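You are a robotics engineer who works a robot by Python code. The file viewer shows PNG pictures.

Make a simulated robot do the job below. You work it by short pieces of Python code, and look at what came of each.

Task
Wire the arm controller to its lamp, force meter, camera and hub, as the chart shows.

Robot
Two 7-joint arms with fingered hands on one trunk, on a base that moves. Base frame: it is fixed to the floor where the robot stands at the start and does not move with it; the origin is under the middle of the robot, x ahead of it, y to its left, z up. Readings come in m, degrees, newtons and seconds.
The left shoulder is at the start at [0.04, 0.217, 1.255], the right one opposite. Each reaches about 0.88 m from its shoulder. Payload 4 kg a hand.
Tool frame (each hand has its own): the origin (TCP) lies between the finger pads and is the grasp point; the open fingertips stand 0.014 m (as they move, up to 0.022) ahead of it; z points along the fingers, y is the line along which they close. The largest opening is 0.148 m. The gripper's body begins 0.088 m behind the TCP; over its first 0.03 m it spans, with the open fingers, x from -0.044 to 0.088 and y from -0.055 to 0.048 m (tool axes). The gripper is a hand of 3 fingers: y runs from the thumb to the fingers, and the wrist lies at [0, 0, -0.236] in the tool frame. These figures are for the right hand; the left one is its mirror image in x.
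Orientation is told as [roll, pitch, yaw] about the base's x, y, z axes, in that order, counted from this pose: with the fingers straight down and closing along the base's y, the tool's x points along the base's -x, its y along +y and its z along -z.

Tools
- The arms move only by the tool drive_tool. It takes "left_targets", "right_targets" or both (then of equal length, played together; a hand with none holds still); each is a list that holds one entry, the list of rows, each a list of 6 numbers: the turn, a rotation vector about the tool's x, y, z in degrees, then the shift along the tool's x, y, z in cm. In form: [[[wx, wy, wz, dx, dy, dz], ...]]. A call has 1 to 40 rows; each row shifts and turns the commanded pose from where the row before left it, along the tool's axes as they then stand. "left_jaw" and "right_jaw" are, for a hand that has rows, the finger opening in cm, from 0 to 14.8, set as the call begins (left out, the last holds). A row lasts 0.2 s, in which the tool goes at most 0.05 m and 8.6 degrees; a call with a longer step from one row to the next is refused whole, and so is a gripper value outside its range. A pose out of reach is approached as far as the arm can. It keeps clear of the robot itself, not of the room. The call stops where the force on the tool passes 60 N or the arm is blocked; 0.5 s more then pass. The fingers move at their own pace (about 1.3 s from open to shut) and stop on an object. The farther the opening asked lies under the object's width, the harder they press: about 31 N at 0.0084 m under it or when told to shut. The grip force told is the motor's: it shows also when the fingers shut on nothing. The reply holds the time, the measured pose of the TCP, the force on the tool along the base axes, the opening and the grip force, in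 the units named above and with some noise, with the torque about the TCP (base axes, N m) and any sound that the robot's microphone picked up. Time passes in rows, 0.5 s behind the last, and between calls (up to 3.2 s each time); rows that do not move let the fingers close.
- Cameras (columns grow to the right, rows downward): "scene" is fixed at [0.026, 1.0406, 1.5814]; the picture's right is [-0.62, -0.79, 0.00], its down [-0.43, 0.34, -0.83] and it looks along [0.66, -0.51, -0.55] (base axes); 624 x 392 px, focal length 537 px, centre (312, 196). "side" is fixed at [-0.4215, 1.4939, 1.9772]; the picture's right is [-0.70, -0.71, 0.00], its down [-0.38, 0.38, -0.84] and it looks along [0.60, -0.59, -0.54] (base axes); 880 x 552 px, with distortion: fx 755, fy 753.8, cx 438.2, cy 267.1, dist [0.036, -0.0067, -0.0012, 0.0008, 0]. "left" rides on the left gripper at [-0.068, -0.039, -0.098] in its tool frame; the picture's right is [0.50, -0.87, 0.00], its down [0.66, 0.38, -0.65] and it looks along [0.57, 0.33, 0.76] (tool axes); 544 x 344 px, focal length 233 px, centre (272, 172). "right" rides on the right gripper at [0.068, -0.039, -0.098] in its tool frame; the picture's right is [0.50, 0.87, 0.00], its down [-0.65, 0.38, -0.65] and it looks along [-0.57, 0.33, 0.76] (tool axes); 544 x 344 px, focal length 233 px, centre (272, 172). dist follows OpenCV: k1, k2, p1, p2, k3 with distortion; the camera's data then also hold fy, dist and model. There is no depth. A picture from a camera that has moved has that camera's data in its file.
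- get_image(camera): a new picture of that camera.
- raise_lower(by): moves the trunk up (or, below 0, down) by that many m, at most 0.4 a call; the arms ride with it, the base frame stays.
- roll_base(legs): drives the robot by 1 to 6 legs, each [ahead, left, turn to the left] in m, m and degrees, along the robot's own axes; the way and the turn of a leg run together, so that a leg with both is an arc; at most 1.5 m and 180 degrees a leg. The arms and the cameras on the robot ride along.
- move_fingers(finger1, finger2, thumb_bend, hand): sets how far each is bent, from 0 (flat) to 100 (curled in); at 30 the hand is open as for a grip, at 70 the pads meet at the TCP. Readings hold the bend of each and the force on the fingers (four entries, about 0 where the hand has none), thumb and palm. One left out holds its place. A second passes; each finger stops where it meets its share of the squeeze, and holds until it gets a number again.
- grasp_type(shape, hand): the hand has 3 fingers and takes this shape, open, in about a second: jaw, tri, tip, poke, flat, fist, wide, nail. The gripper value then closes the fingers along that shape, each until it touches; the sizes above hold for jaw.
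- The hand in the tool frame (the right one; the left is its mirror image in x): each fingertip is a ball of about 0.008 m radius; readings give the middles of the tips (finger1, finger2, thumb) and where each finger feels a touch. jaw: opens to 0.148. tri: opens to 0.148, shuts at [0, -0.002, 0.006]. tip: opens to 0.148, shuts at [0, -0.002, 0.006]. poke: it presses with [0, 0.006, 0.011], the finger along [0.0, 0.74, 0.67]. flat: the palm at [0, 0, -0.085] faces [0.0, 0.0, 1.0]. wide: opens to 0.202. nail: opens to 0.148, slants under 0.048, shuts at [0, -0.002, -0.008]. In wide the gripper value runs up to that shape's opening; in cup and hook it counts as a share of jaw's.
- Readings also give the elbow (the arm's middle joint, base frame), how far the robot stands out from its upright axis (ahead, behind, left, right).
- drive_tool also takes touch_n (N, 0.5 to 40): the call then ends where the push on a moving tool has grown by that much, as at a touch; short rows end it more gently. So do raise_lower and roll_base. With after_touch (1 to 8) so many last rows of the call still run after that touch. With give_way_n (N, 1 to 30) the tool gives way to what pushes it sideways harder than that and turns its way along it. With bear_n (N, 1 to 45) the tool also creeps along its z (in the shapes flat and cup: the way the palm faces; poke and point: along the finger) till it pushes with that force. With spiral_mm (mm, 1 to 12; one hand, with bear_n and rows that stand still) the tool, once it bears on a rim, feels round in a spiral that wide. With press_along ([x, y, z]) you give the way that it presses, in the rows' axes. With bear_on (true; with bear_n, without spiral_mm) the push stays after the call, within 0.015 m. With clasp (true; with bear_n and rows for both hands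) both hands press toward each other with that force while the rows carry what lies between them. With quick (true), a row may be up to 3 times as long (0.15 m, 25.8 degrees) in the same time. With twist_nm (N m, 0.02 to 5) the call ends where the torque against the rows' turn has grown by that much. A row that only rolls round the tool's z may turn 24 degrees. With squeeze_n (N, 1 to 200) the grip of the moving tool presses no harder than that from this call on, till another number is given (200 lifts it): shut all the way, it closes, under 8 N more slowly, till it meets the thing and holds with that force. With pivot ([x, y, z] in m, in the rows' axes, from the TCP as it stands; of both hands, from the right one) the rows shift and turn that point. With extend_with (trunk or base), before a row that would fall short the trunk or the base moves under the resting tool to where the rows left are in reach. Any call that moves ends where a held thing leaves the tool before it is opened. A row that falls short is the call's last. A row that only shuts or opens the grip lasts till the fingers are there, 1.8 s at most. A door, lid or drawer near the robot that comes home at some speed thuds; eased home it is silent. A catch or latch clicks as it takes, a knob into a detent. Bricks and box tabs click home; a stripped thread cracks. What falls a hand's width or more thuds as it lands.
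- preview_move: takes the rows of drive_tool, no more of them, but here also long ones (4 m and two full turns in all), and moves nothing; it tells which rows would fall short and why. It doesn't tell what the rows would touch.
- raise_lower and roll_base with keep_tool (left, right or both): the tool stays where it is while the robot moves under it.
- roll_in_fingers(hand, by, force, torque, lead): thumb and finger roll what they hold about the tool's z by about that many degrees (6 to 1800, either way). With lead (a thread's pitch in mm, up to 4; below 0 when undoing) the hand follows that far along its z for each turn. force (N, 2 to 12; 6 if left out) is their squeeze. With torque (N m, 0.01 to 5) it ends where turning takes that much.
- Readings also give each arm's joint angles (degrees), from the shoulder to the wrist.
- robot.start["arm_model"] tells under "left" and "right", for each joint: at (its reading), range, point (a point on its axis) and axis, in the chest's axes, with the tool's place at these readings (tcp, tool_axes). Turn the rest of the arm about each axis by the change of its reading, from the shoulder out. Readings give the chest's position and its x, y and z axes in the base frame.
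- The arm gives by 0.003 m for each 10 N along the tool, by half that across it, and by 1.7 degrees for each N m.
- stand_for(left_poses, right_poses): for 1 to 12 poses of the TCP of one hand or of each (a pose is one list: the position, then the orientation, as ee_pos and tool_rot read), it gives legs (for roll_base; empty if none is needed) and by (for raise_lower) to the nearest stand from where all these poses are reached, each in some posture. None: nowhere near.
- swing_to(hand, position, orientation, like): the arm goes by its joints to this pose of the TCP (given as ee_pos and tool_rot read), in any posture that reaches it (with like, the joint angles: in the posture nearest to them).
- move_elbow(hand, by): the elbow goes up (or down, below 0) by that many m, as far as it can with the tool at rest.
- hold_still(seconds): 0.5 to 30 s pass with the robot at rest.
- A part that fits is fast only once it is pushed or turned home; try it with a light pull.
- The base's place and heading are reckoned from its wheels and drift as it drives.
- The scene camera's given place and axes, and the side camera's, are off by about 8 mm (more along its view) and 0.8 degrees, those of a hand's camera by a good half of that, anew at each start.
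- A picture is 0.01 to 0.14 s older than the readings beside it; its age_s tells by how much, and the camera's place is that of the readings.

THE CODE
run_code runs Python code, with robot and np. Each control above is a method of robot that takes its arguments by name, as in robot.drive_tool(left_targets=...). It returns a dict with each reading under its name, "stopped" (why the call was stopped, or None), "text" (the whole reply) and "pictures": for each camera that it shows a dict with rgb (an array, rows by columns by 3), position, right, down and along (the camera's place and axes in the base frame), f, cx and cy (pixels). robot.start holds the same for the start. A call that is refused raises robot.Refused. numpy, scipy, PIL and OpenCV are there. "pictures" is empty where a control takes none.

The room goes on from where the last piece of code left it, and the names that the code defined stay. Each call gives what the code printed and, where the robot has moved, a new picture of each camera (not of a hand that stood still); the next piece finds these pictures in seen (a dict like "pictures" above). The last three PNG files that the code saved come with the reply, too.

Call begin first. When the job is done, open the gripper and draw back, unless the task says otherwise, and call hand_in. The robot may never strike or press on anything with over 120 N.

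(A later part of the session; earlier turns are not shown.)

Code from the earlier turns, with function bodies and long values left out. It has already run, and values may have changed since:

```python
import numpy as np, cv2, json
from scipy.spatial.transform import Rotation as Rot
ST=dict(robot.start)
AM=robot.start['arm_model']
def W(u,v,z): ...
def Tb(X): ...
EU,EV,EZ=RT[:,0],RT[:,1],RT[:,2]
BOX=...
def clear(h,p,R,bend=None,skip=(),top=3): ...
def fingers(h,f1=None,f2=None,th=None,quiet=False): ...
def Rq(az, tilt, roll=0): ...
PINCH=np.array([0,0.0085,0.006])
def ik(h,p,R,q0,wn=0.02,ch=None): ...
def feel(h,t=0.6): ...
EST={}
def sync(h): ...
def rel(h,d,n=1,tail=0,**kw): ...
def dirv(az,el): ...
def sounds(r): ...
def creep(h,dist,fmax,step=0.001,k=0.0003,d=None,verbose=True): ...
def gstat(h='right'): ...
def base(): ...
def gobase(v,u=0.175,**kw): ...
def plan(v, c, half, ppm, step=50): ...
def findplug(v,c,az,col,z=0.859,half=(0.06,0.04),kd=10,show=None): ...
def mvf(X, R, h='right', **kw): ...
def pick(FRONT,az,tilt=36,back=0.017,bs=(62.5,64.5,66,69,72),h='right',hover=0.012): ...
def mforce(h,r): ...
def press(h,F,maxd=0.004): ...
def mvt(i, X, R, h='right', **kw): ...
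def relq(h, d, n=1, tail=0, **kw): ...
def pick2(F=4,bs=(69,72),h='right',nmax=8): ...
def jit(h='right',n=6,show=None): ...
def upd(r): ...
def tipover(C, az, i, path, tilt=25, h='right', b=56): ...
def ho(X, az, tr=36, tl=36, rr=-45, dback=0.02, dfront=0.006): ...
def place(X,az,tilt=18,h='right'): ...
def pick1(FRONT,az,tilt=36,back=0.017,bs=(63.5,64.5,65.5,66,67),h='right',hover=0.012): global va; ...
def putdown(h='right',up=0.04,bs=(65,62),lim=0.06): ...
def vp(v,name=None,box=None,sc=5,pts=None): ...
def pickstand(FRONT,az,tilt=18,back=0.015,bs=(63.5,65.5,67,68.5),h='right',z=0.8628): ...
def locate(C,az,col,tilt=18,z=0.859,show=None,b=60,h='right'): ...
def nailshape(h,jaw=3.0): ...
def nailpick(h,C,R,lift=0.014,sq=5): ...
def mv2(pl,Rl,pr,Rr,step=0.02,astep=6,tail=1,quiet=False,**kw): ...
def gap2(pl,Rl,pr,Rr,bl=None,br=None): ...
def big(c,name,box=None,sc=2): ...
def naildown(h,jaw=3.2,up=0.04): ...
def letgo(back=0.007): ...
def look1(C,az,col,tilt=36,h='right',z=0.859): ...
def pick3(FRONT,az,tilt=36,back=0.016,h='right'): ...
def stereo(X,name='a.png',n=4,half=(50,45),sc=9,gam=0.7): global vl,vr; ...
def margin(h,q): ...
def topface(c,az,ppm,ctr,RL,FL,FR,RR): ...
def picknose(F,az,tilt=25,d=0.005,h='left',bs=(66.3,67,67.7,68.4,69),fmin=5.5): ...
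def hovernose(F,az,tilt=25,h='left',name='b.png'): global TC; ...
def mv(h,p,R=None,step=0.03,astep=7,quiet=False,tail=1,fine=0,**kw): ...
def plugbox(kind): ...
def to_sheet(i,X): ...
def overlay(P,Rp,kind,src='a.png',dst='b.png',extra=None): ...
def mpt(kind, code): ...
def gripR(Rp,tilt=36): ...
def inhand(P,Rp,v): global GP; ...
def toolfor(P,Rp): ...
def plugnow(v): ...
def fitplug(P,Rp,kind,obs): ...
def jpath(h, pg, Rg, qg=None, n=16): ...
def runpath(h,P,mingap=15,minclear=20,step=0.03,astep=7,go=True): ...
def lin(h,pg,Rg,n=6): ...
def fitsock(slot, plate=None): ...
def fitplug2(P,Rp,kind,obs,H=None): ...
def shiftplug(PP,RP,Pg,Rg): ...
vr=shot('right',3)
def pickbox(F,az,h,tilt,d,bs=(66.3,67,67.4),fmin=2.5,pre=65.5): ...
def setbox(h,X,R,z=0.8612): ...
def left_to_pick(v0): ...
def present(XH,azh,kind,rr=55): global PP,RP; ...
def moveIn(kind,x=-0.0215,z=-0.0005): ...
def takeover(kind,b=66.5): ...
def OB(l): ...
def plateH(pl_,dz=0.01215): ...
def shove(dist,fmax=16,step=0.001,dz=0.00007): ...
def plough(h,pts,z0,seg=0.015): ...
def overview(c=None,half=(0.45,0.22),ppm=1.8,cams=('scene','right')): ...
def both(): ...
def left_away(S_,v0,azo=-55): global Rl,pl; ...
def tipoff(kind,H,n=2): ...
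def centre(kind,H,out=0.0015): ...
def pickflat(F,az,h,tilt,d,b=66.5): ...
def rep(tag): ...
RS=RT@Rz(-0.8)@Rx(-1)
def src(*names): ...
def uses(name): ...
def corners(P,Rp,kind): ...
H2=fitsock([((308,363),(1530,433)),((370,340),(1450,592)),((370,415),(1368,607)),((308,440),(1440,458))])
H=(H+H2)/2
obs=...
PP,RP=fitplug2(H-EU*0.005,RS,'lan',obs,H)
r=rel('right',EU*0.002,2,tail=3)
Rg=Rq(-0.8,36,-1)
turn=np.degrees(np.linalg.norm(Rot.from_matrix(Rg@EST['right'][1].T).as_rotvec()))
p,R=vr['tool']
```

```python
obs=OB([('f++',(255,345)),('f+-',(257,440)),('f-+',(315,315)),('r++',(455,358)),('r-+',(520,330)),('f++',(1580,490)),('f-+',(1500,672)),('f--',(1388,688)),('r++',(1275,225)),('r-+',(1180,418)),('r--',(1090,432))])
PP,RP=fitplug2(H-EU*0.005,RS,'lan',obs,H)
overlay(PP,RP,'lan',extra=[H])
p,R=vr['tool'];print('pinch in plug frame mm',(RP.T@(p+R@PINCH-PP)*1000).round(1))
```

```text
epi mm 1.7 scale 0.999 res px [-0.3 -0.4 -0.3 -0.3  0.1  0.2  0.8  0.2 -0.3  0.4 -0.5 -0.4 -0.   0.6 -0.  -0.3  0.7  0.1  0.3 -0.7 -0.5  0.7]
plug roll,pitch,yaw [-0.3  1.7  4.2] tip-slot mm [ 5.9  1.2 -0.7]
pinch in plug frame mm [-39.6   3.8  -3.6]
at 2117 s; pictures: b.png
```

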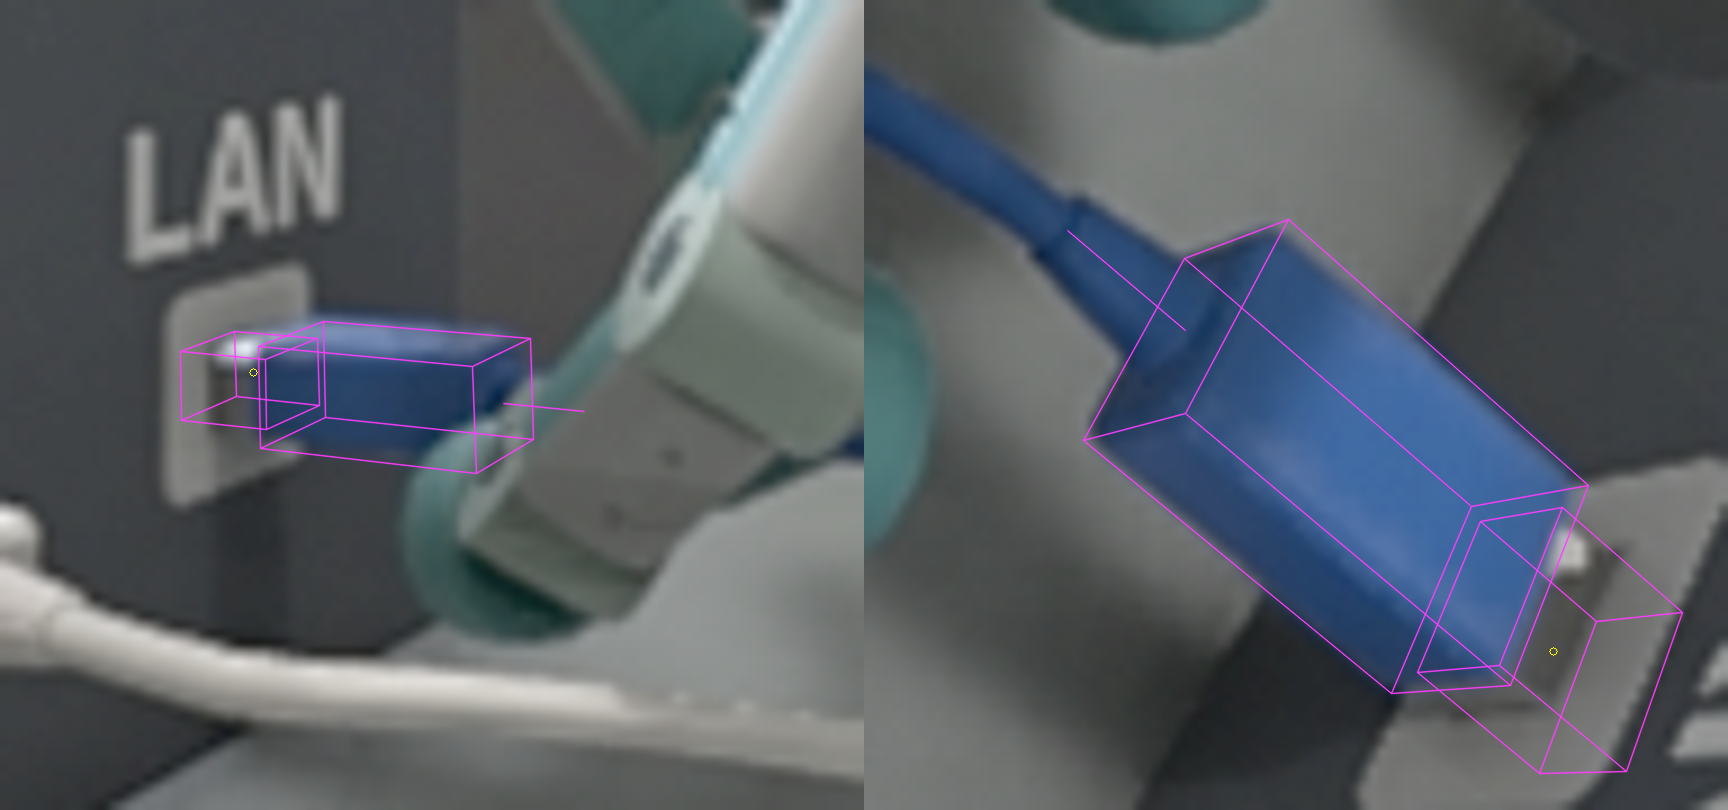

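```python
rel('right',W(0.0,-0.0012,0.0004),2,tail=2)
for b in (67,70,75):
    fingers('right',b,b,quiet=True);print(b,feel('right').round(1),end='');gstat()
stereo(H-EU*0.025,half=(48,45),sc=9,gam=0.6)
p,R=vr['tool'];print('pinch-H',Tb(p+R@PINCH-H))
```

```text
67 [-0.2 -0.2  0.2]  ff [0.1, 0.0] tips [[11.7, 8.4, 6.6], [-11.7, 6.2, 4.9]] 
70 [-2.1  1.1  0.3]  ff [5.8, 6.7] tips [[9.4, 3.8, 5.7], [-7.3, 4.3, 6.0]] contact dz mm [0.8 0.7]
75 [-2.9  0.1 -0.3]  ff [6.1, 6.0] tips [[8.1, 3.1, 5.1], [-9.2, 2.7, 5.3]] contact dz mm [1.5 0.8]
pinch-H [-0.0468 -0.0011 -0.0037]
at 2122 s; pictures: scene, side, a.png
```

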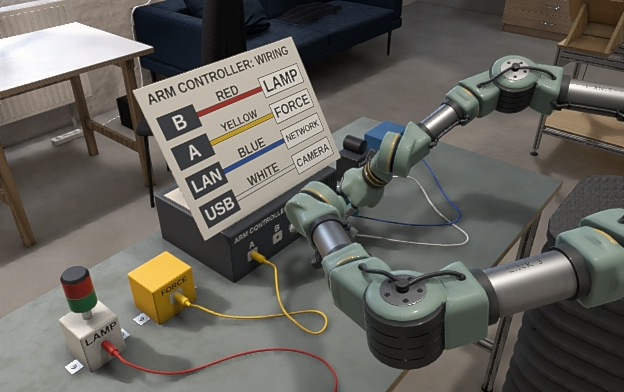

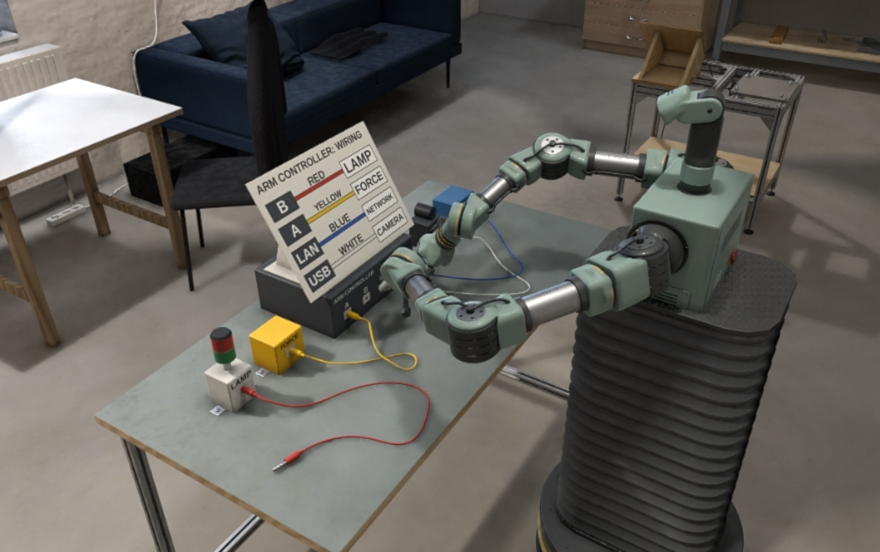

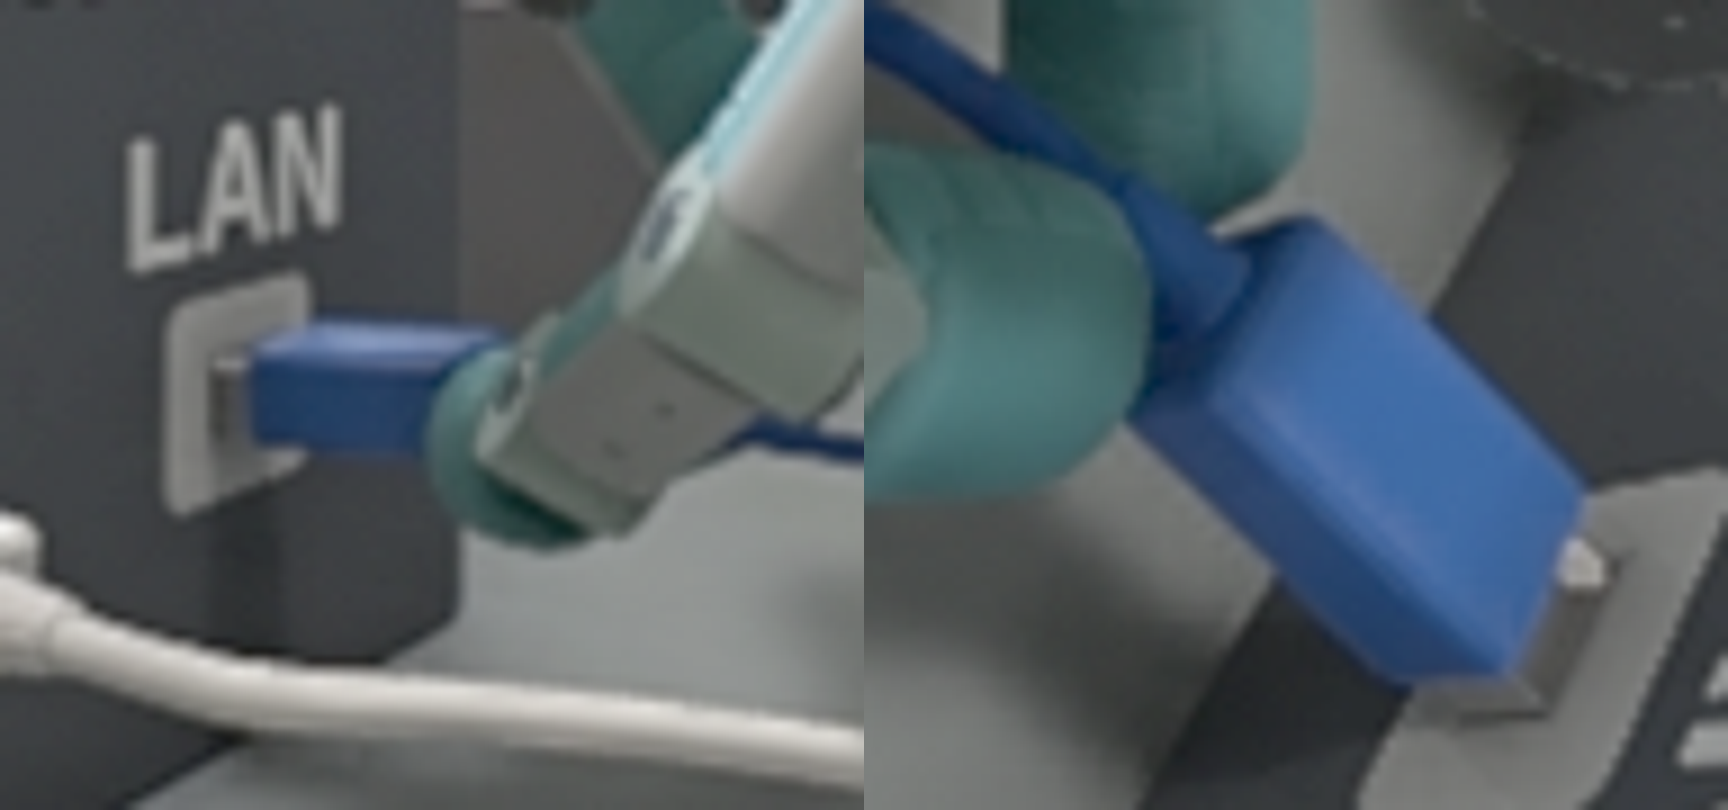

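```python
rel('right',W(0.0005,0.0004,-0.001),2,tail=2);print(feel('right').round(1))
r=rel('right',W(0.022,0,0.0012),16,touch_n=17)
print(r['stopped'],sounds(r),feel('right').round(1));gstat()
stereo(H-EU*0.020,half=(48,45),sc=9,gam=0.6)
p,R=vr['tool'];print('pinch-H',Tb(p+R@PINCH-H))
```

```text
[-2.4  0.1  0.1]
** heard: snap
None ['heard: snap'] [-18.9  -1.   -0.6]
  ff [13.7, 11.9] tips [[8.8, 10.1, 5.8], [-8.0, 9.8, 6.1]] contact dz mm [0.1 0.8]
pinch-H [-0.0305  0.0019 -0.0001]
at 2128 s; pictures: scene, right, side, a.png
```

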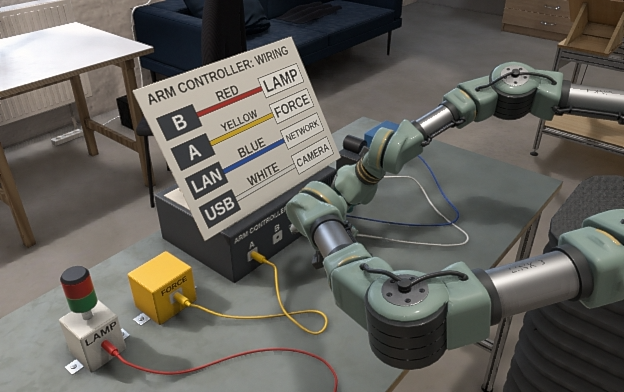

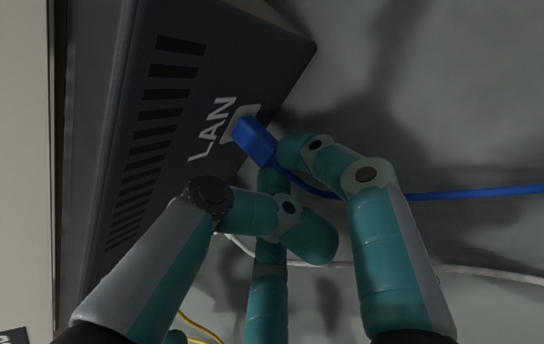

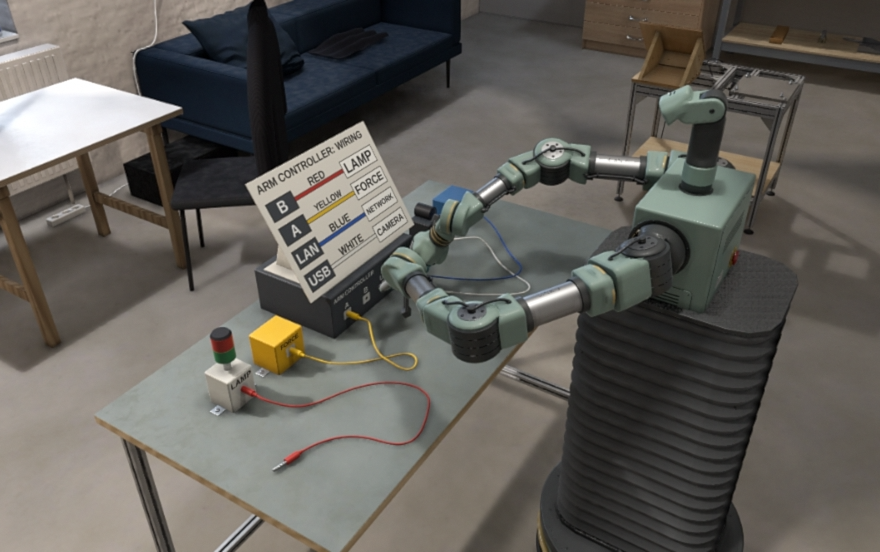

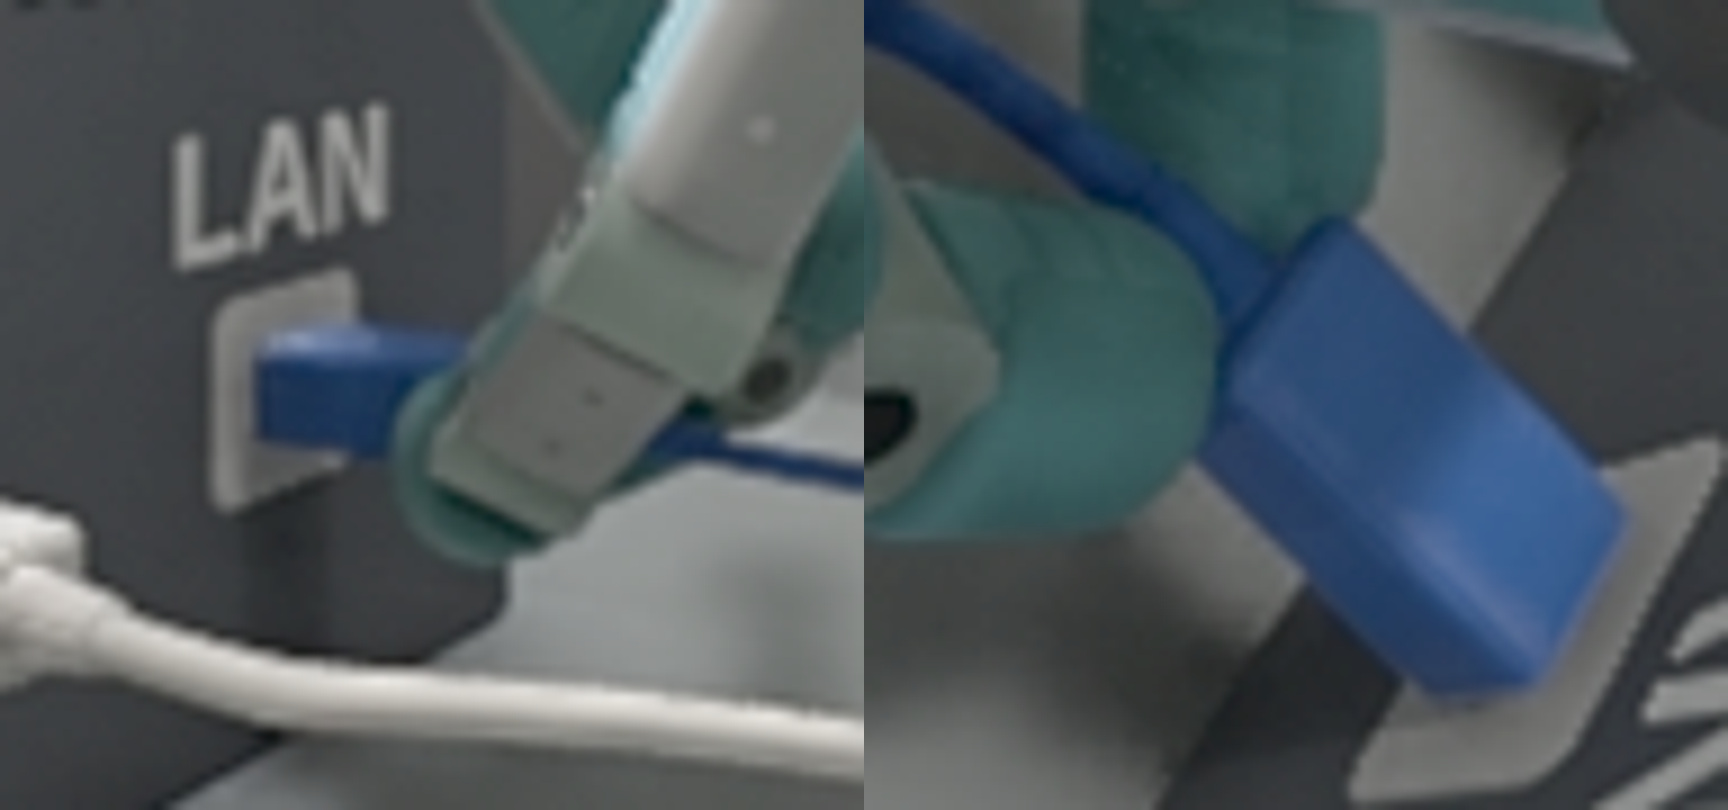

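```python
letgo(0.007)
HL=H.copy();vL=Tb(H)[1]
BOX['plugLAN']=[(0.85,0.9),(vL-0.013,vL+0.013),(0.85,0.906)]
stereo(H-EU*0.020,half=(70,55),sc=6,name='b.png')
(bu,bv),hd=base()
runpath('left',lin('left',W(0.69,bv+0.30,1.04),EST['left'][1]))
relq('right',W(-0.03,0,0.04),4,tail=1);sync('right')
runpath('right',lin('right',W(0.70,bv-0.10,1.02),Rq(20,30,10)))
overview(W(0.73,0.58,0.852),half=(0.42,0.24),ppm=1.9,cams=('scene','side'))
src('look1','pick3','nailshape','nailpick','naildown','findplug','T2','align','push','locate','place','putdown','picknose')
```

```text
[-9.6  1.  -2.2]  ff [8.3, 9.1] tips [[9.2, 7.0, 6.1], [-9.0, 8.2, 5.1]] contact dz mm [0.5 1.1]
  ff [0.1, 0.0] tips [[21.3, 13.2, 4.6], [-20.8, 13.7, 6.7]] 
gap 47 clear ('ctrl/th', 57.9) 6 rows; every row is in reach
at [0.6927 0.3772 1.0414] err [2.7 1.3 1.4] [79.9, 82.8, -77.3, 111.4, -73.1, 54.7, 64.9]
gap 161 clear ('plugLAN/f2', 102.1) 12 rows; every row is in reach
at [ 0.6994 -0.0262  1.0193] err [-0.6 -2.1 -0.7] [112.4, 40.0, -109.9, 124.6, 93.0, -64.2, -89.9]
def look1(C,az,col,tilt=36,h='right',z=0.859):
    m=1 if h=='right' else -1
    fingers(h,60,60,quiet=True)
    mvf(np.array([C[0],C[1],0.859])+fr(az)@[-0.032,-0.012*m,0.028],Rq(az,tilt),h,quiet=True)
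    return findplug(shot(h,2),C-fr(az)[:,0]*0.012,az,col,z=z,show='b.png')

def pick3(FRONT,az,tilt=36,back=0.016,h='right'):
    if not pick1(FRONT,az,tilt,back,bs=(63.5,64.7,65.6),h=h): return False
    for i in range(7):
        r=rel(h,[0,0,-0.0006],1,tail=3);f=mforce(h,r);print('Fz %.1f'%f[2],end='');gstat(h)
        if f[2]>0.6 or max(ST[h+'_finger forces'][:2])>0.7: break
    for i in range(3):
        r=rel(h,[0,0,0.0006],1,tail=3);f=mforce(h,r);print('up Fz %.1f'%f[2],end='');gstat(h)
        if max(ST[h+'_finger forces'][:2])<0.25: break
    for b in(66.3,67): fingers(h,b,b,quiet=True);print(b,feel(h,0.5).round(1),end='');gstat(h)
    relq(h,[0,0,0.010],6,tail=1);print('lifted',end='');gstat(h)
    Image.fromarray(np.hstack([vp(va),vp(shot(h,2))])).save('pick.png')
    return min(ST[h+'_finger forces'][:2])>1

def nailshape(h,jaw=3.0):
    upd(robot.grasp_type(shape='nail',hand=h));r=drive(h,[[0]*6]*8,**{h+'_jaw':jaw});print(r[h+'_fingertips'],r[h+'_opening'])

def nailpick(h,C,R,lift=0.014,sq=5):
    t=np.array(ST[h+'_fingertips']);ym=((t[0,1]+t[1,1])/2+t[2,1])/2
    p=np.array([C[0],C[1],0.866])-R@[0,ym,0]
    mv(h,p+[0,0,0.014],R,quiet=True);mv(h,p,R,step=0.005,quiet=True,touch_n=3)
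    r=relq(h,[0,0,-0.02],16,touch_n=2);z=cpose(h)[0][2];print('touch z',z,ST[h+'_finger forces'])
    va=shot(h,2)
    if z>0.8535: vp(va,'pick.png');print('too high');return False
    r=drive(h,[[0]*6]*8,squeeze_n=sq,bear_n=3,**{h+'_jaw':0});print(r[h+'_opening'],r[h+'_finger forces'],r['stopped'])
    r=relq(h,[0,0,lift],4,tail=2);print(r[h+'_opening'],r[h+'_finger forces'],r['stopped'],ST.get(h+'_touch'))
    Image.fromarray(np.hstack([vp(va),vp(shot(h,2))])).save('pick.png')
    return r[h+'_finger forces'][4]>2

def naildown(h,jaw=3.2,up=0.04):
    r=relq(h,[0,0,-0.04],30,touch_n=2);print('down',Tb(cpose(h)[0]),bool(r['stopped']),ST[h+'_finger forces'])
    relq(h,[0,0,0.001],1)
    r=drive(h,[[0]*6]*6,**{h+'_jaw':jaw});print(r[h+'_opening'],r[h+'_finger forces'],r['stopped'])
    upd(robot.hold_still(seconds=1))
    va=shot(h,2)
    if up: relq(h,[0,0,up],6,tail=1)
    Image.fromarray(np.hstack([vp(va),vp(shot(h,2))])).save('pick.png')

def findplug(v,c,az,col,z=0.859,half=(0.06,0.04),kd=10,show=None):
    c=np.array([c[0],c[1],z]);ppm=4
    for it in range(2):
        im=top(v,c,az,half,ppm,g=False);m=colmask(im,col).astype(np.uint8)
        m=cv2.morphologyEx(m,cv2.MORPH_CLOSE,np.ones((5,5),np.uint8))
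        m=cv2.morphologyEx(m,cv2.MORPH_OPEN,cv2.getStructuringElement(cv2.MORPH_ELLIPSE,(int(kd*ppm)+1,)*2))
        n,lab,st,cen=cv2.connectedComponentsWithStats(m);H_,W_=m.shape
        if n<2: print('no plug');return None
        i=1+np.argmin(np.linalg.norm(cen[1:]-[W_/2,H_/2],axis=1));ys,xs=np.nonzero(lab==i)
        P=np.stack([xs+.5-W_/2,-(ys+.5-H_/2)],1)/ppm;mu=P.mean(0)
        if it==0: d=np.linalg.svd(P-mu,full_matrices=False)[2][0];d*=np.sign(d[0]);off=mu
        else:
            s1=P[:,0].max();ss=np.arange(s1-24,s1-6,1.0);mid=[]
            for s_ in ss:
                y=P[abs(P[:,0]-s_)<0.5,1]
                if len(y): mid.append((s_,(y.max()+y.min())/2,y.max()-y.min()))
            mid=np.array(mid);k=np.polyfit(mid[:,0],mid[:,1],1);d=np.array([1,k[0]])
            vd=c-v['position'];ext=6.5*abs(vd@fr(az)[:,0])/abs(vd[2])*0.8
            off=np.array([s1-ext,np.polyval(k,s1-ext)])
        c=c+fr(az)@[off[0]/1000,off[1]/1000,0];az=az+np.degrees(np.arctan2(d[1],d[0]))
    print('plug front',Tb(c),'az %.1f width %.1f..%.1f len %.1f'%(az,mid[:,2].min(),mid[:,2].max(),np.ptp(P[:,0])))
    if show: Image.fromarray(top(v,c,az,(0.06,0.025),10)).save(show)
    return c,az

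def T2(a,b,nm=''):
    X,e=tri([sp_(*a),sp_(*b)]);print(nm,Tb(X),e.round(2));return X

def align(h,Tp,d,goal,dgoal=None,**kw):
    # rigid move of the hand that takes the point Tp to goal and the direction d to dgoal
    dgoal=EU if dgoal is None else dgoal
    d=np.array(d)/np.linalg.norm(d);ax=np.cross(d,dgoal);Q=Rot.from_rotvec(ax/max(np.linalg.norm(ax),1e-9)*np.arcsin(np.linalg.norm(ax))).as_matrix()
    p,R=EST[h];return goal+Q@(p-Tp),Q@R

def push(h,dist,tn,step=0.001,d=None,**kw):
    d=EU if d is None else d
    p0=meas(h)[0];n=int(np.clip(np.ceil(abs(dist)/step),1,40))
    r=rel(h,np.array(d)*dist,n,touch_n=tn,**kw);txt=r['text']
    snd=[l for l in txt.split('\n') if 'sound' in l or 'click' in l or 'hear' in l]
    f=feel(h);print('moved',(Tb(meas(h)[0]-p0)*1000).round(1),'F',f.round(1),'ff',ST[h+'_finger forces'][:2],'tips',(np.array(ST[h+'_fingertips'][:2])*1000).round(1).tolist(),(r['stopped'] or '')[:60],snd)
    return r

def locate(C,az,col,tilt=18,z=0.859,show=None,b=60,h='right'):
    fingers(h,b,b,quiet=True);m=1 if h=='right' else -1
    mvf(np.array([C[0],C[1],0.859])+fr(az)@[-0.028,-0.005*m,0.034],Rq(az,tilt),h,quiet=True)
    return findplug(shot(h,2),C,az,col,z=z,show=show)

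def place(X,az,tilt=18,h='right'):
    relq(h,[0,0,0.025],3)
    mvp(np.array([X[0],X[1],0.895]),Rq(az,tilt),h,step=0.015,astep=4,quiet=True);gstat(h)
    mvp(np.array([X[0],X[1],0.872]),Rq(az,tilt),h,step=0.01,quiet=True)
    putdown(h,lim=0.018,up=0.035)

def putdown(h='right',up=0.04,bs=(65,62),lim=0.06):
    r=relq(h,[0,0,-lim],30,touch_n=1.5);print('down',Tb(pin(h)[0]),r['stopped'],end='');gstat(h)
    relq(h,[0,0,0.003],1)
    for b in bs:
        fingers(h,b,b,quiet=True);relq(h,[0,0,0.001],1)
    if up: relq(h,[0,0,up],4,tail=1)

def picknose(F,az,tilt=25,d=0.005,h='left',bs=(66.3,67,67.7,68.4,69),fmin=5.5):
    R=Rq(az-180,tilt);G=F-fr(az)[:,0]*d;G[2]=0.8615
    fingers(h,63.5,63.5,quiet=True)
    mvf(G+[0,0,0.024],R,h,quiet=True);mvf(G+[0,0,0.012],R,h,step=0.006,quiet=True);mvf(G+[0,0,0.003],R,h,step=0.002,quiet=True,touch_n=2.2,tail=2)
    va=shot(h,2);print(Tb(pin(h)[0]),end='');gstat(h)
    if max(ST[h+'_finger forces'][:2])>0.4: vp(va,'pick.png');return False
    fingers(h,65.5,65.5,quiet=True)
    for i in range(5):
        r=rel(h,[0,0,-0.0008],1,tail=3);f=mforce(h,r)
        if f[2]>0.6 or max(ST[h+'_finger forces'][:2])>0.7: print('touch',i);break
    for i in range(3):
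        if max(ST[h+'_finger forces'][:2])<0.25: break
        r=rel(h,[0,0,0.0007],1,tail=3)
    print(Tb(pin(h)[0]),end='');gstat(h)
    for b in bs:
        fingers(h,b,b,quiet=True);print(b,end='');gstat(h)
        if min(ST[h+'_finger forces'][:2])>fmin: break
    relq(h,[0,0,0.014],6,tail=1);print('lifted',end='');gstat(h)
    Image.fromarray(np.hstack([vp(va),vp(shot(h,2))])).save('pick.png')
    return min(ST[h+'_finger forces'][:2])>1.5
at 2140 s; pictures: scene, right, left, side, b.png, a.png
```

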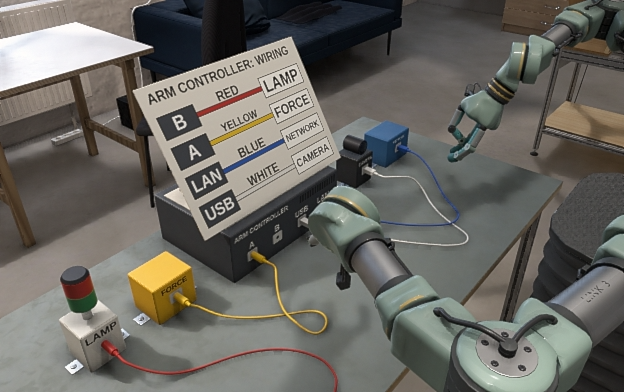

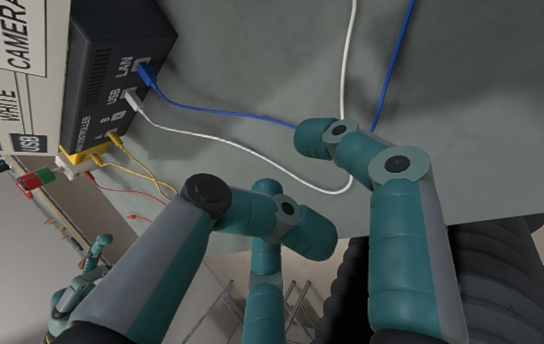

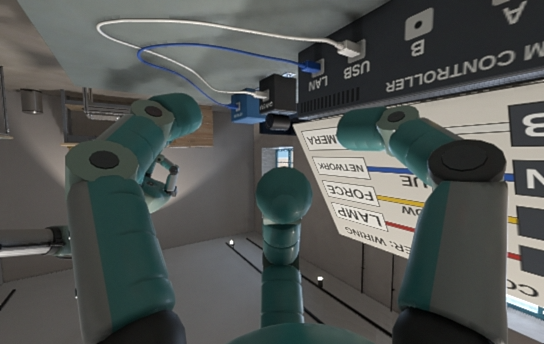

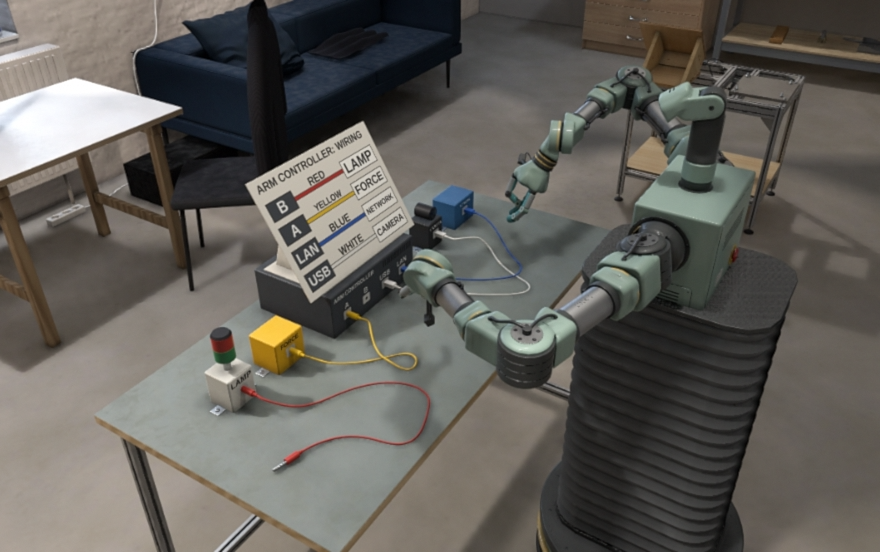

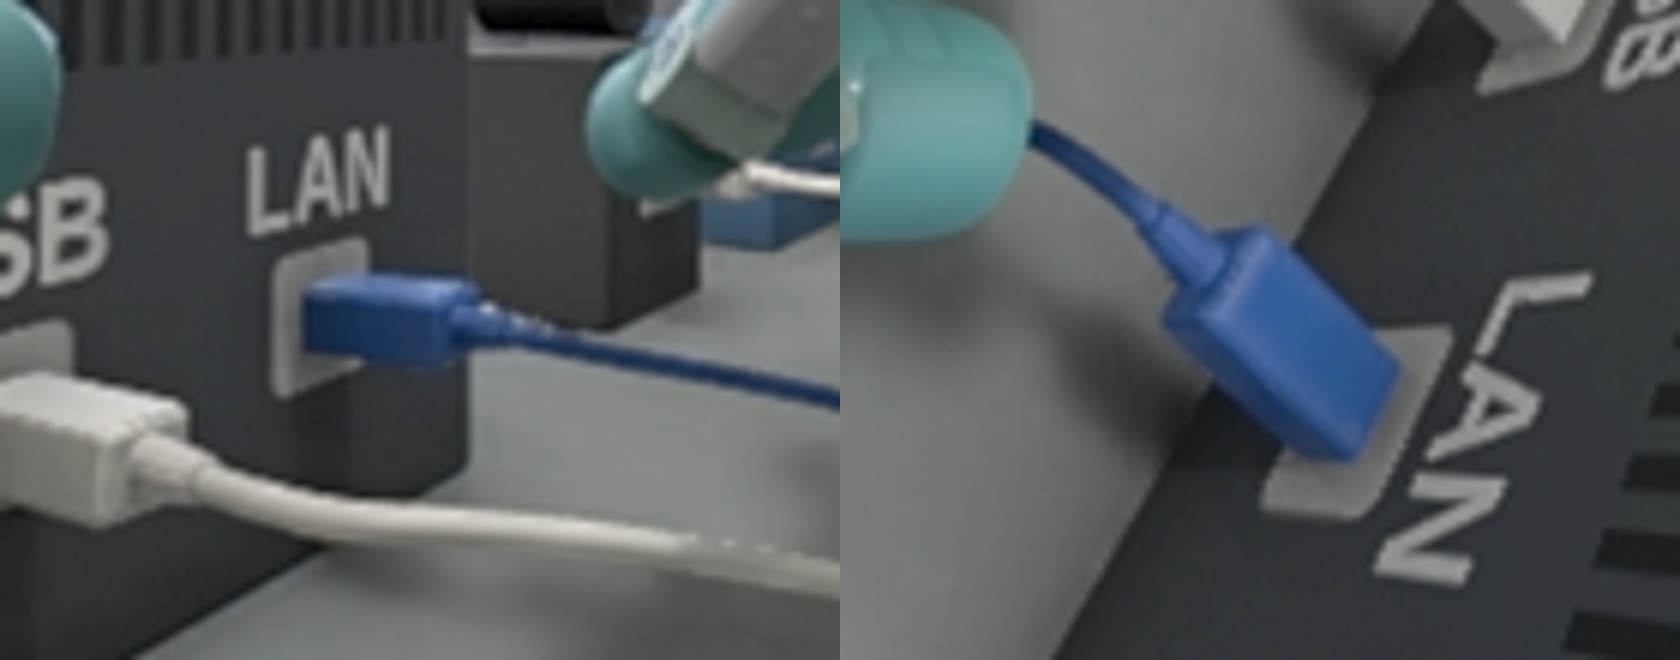

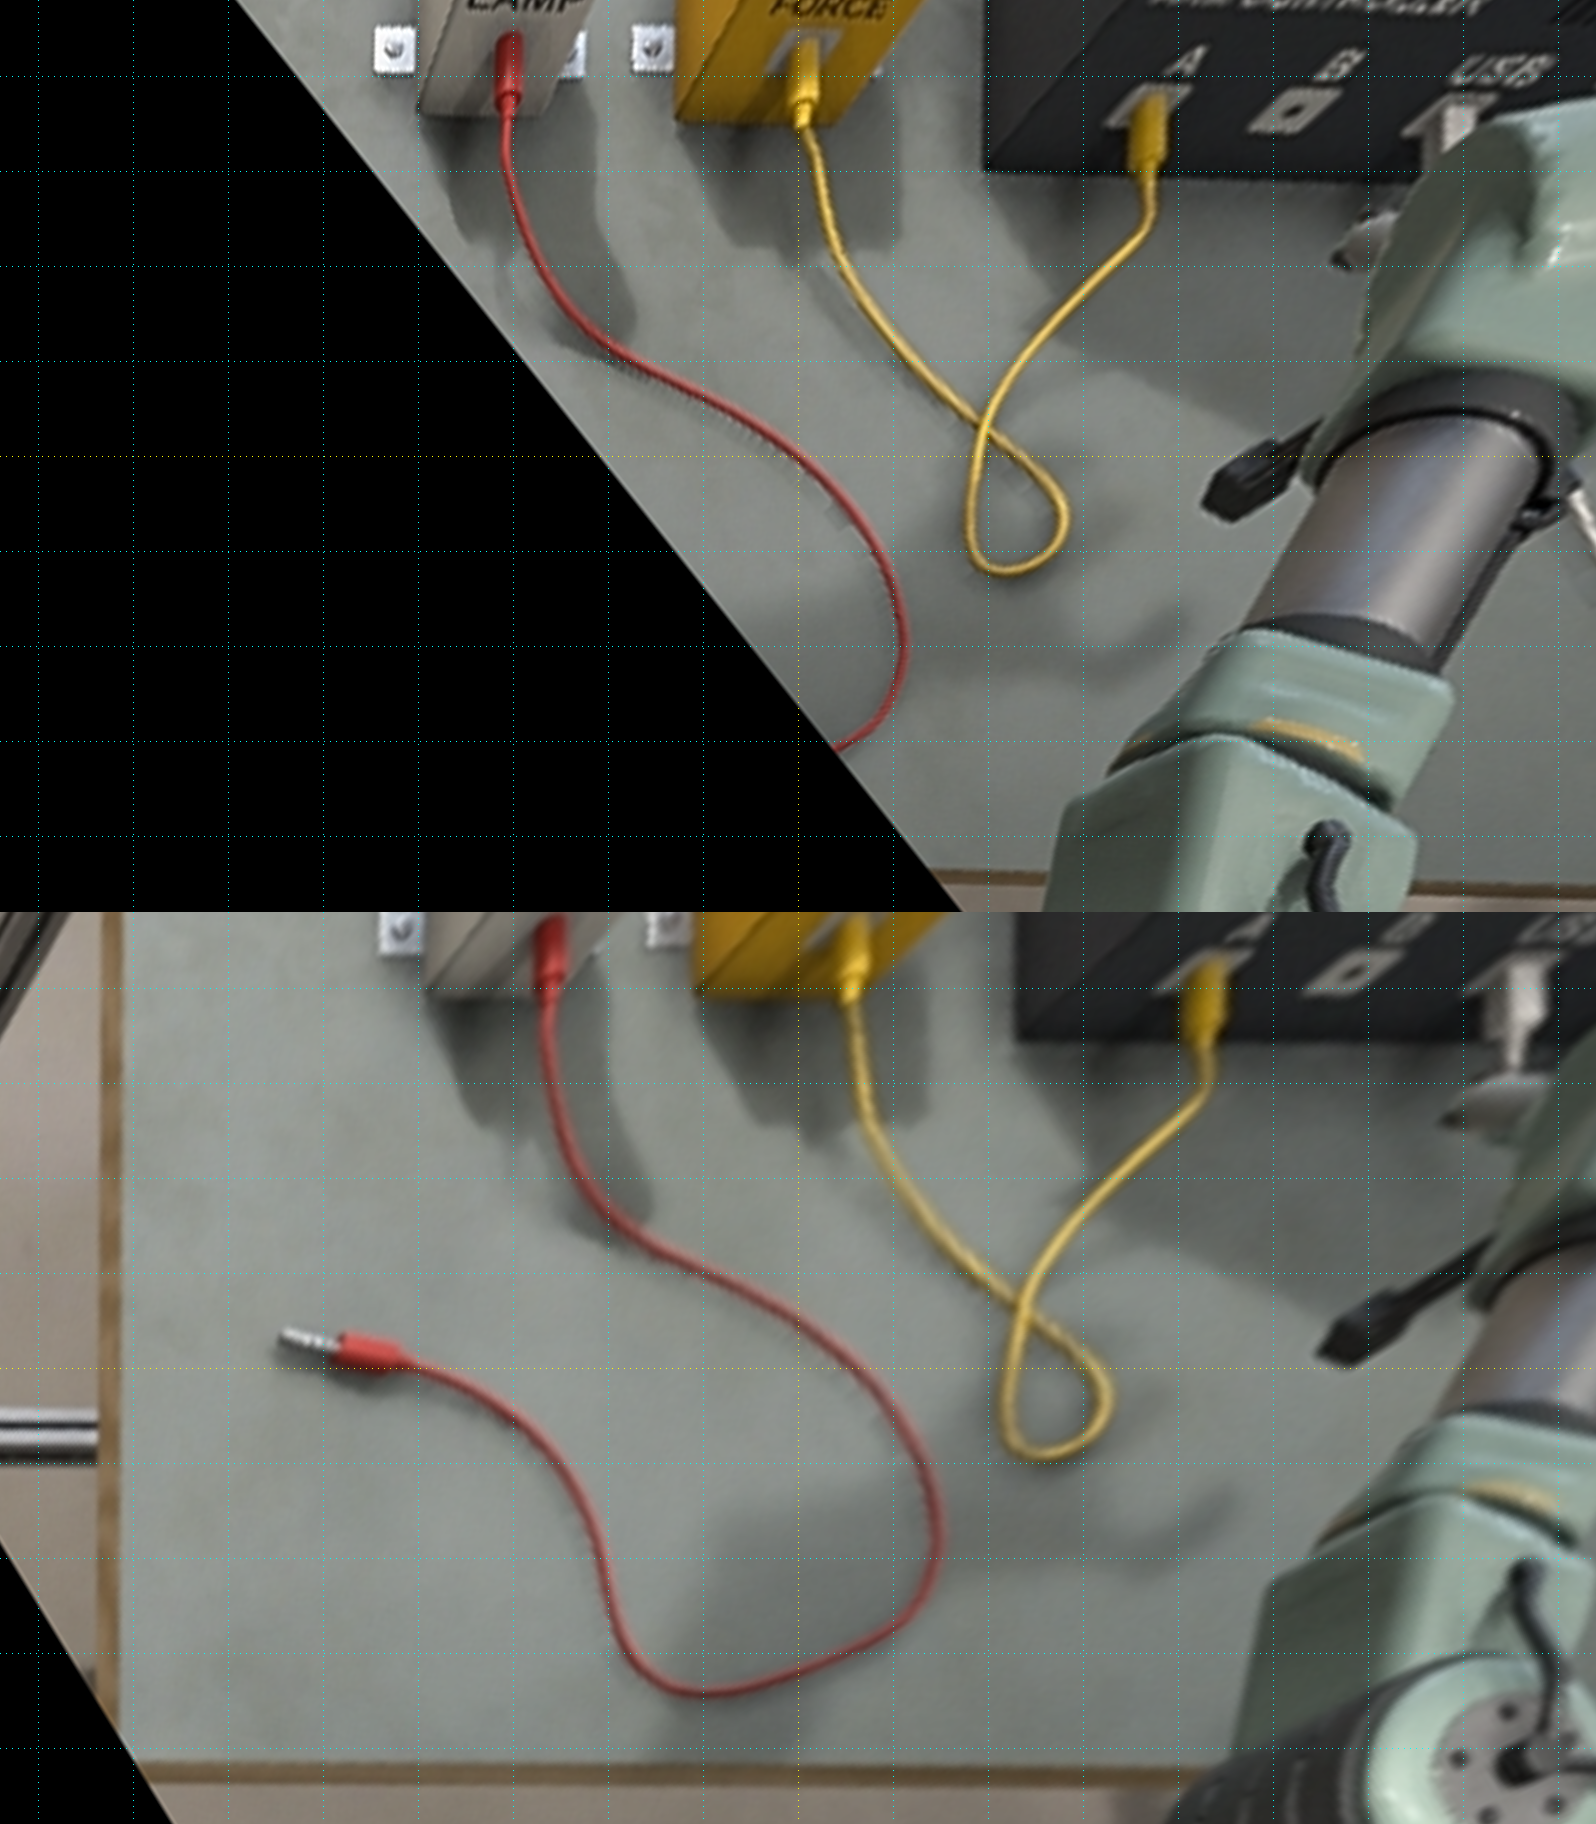

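```python
(bu,bv),hd=base()
runpath('right',lin('right',W(0.66,bv-0.33,1.06),Rq(20,30,10)))
runpath('left',lin('left',W(0.66,bv+0.33,1.07),EST['left'][1]))
gobase(0.50,0.208)
(bu,bv),hd=base()
print(AM['left']['range'],ST['left_joint angles'])
WAY=[(0.733,0.826,0.868,80),(0.72,0.80,0.93,95),(0.68,0.74,1.02,135),(0.63,0.66,1.08,180),(0.59,0.56,1.10,225),(0.58,0.45,1.05,265),(0.59,0.37,0.98,300),(0.65,0.335,0.92,335),(0.745,0.335,0.885,358)]
for off in (90,-90):
    for q70 in (-150,-50,50,150):
        q=np.array([90,40,-90,80,-90,90,q70],float);out=[]
        for u,v,z,a in WAY:
            q,e=ik('left',W(u,v,z),Rq(a+off,0),q);out.append((q.round().astype(int).tolist(),round(e,1)))
        print(off,q70,[(o[0][5],o[0][6],o[1]) for o in out],out[0][0],out[-1][0])
```

```text
gap 385 clear ('table/f1', 152.2) 12 rows; every row is in reach
at [ 0.6611 -0.2561  1.06  ] err [ 1.1 -2.   0. ] [119.2, 76.9, -106.9, 120.9, 119.6, -76.8, -132.6]
gap 584 clear ('plugA/th', 142.8) 6 rows; every row is in reach
at [0.661  0.4038 1.0688] err [ 1.  -2.1 -1.2] [81.0, 89.0, -75.0, 112.4, -69.7, 60.7, 59.4]
base (array([0.2119, 0.4953]), 12.1) None
[[-66.0, 170.0], [-23.0, 147.0], [-147.0, 147.0], [2.0, 144.0], [-164.0, 164.0], [-164.0, 164.0], [-172.0, 172.0]] [80.9, 89.1, -75.0, 112.3, -69.5, 60.8, 59.2]
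90 -150 [(69, -172, np.float64(0.0)), (76, -154, np.float64(0.0)), (85, -107, np.float64(0.0)), (87, -50, np.float64(0.0)), (80, 9, np.float64(0.0)), (69, 61, np.float64(0.0)), (61, 98, np.float64(0.0)), (62, 121, np.float64(0.0)), (79, 121, np.float64(0.0))] [107, 46, -134, 90, -95, 69, -172] [99, -23, -133, 43, -70, 79, 121]
90 -50 [(69, -172, np.float64(0.0)), (76, -154, np.float64(0.0)), (85, -107, np.float64(0.0)), (87, -50, np.float64(0.0)), (80, 9, np.float64(0.0)), (69, 61, np.float64(0.0)), (61, 98, np.float64(0.0)), (62, 121, np.float64(0.0)), (79, 121, np.float64(0.0))] [107, 46, -134, 90, -95, 69, -172] [99, -23, -133, 43, -70, 79, 121]
90 50 [(110, 172, np.float64(0.0)), (141, 172, np.float64(0.0)), (164, 172, np.float64(12.9)), (164, 172, np.float64(24.4)), (164, 172, np.float64(45.7)), (164, 172, np.float64(66.8)), (87, 172, np.float64(26.4)), (159, 73, np.float64(0.0)), (134, 89, np.float64(0.2))] [71, 52, -74, 90, -137, 110, 172] [66, -23, -45, 45, 164, 134, 89]
90 150 [(110, 172, np.float64(0.0)), (141, 172, np.float64(0.0)), (164, 172, np.float64(12.9)), (164, 172, np.float64(24.4)), (164, 172, np.float64(45.7)), (164, 172, np.float64(66.8)), (87, 172, np.float64(26.4)), (159, 73, np.float64(0.0)), (134, 89, np.float64(0.2))] [71, 52, -74, 90, -137, 110, 172] [66, -23, -45, 45, 164, 134, 89]
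-90 -150 [(106, -5, np.float64(0.0)), (116, 11, np.float64(0.0)), (136, 54, np.float64(0.0)), (160, 101, np.float64(0.0)), (164, 161, np.float64(0.0)), (164, 172, np.float64(11.1)), (164, 172, np.float64(18.2)), (164, 172, np.float64(25.6)), (164, 172, np.float64(33.4))] [75, 53, -81, 90, -132, 106, -5] [91, -20, -84, 2, -164, 164, 172]
-90 -50 [(93, 1, np.float64(0.0)), (103, 18, np.float64(0.0)), (118, 64, np.float64(0.0)), (133, 120, np.float64(0.0)), (151, 172, np.float64(0.0)), (164, 172, np.float64(11.1)), (164, 172, np.float64(18.2)), (164, 172, np.float64(25.6)), (164, 172, np.float64(33.4))] [87, 52, -100, 90, -120, 93, 1] [91, -20, -84, 2, -164, 164, 172]
-90 50 [(86, 4, np.float64(0.0)), (94, 22, np.float64(0.0)), (108, 69, np.float64(0.0)), (117, 126, np.float64(0.0)), (151, 172, np.float64(0.0)), (164, 172, np.float64(11.1)), (164, 172, np.float64(18.2)), (164, 172, np.float64(25.6)), (164, 172, np.float64(33.4))] [94, 51, -111, 90, -112, 86, 4] [91, -20, -84, 2, -164, 164, 172]
-90 150 [(80, 6, np.float64(0.0)), (88, 23, np.float64(0.0)), (100, 71, np.float64(0.0)), (107, 129, np.float64(0.0)), (151, 172, np.float64(0.0)), (164, 172, np.float64(11.1)), (164, 172, np.float64(18.2)), (164, 172, np.float64(25.6)), (164, 172, np.float64(33.4))] [99, 50, -119, 90, -107, 80, 6] [91, -20, -84, 2, -164, 164, 172]
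at 2148 s; pictures: scene, right, left, side
```

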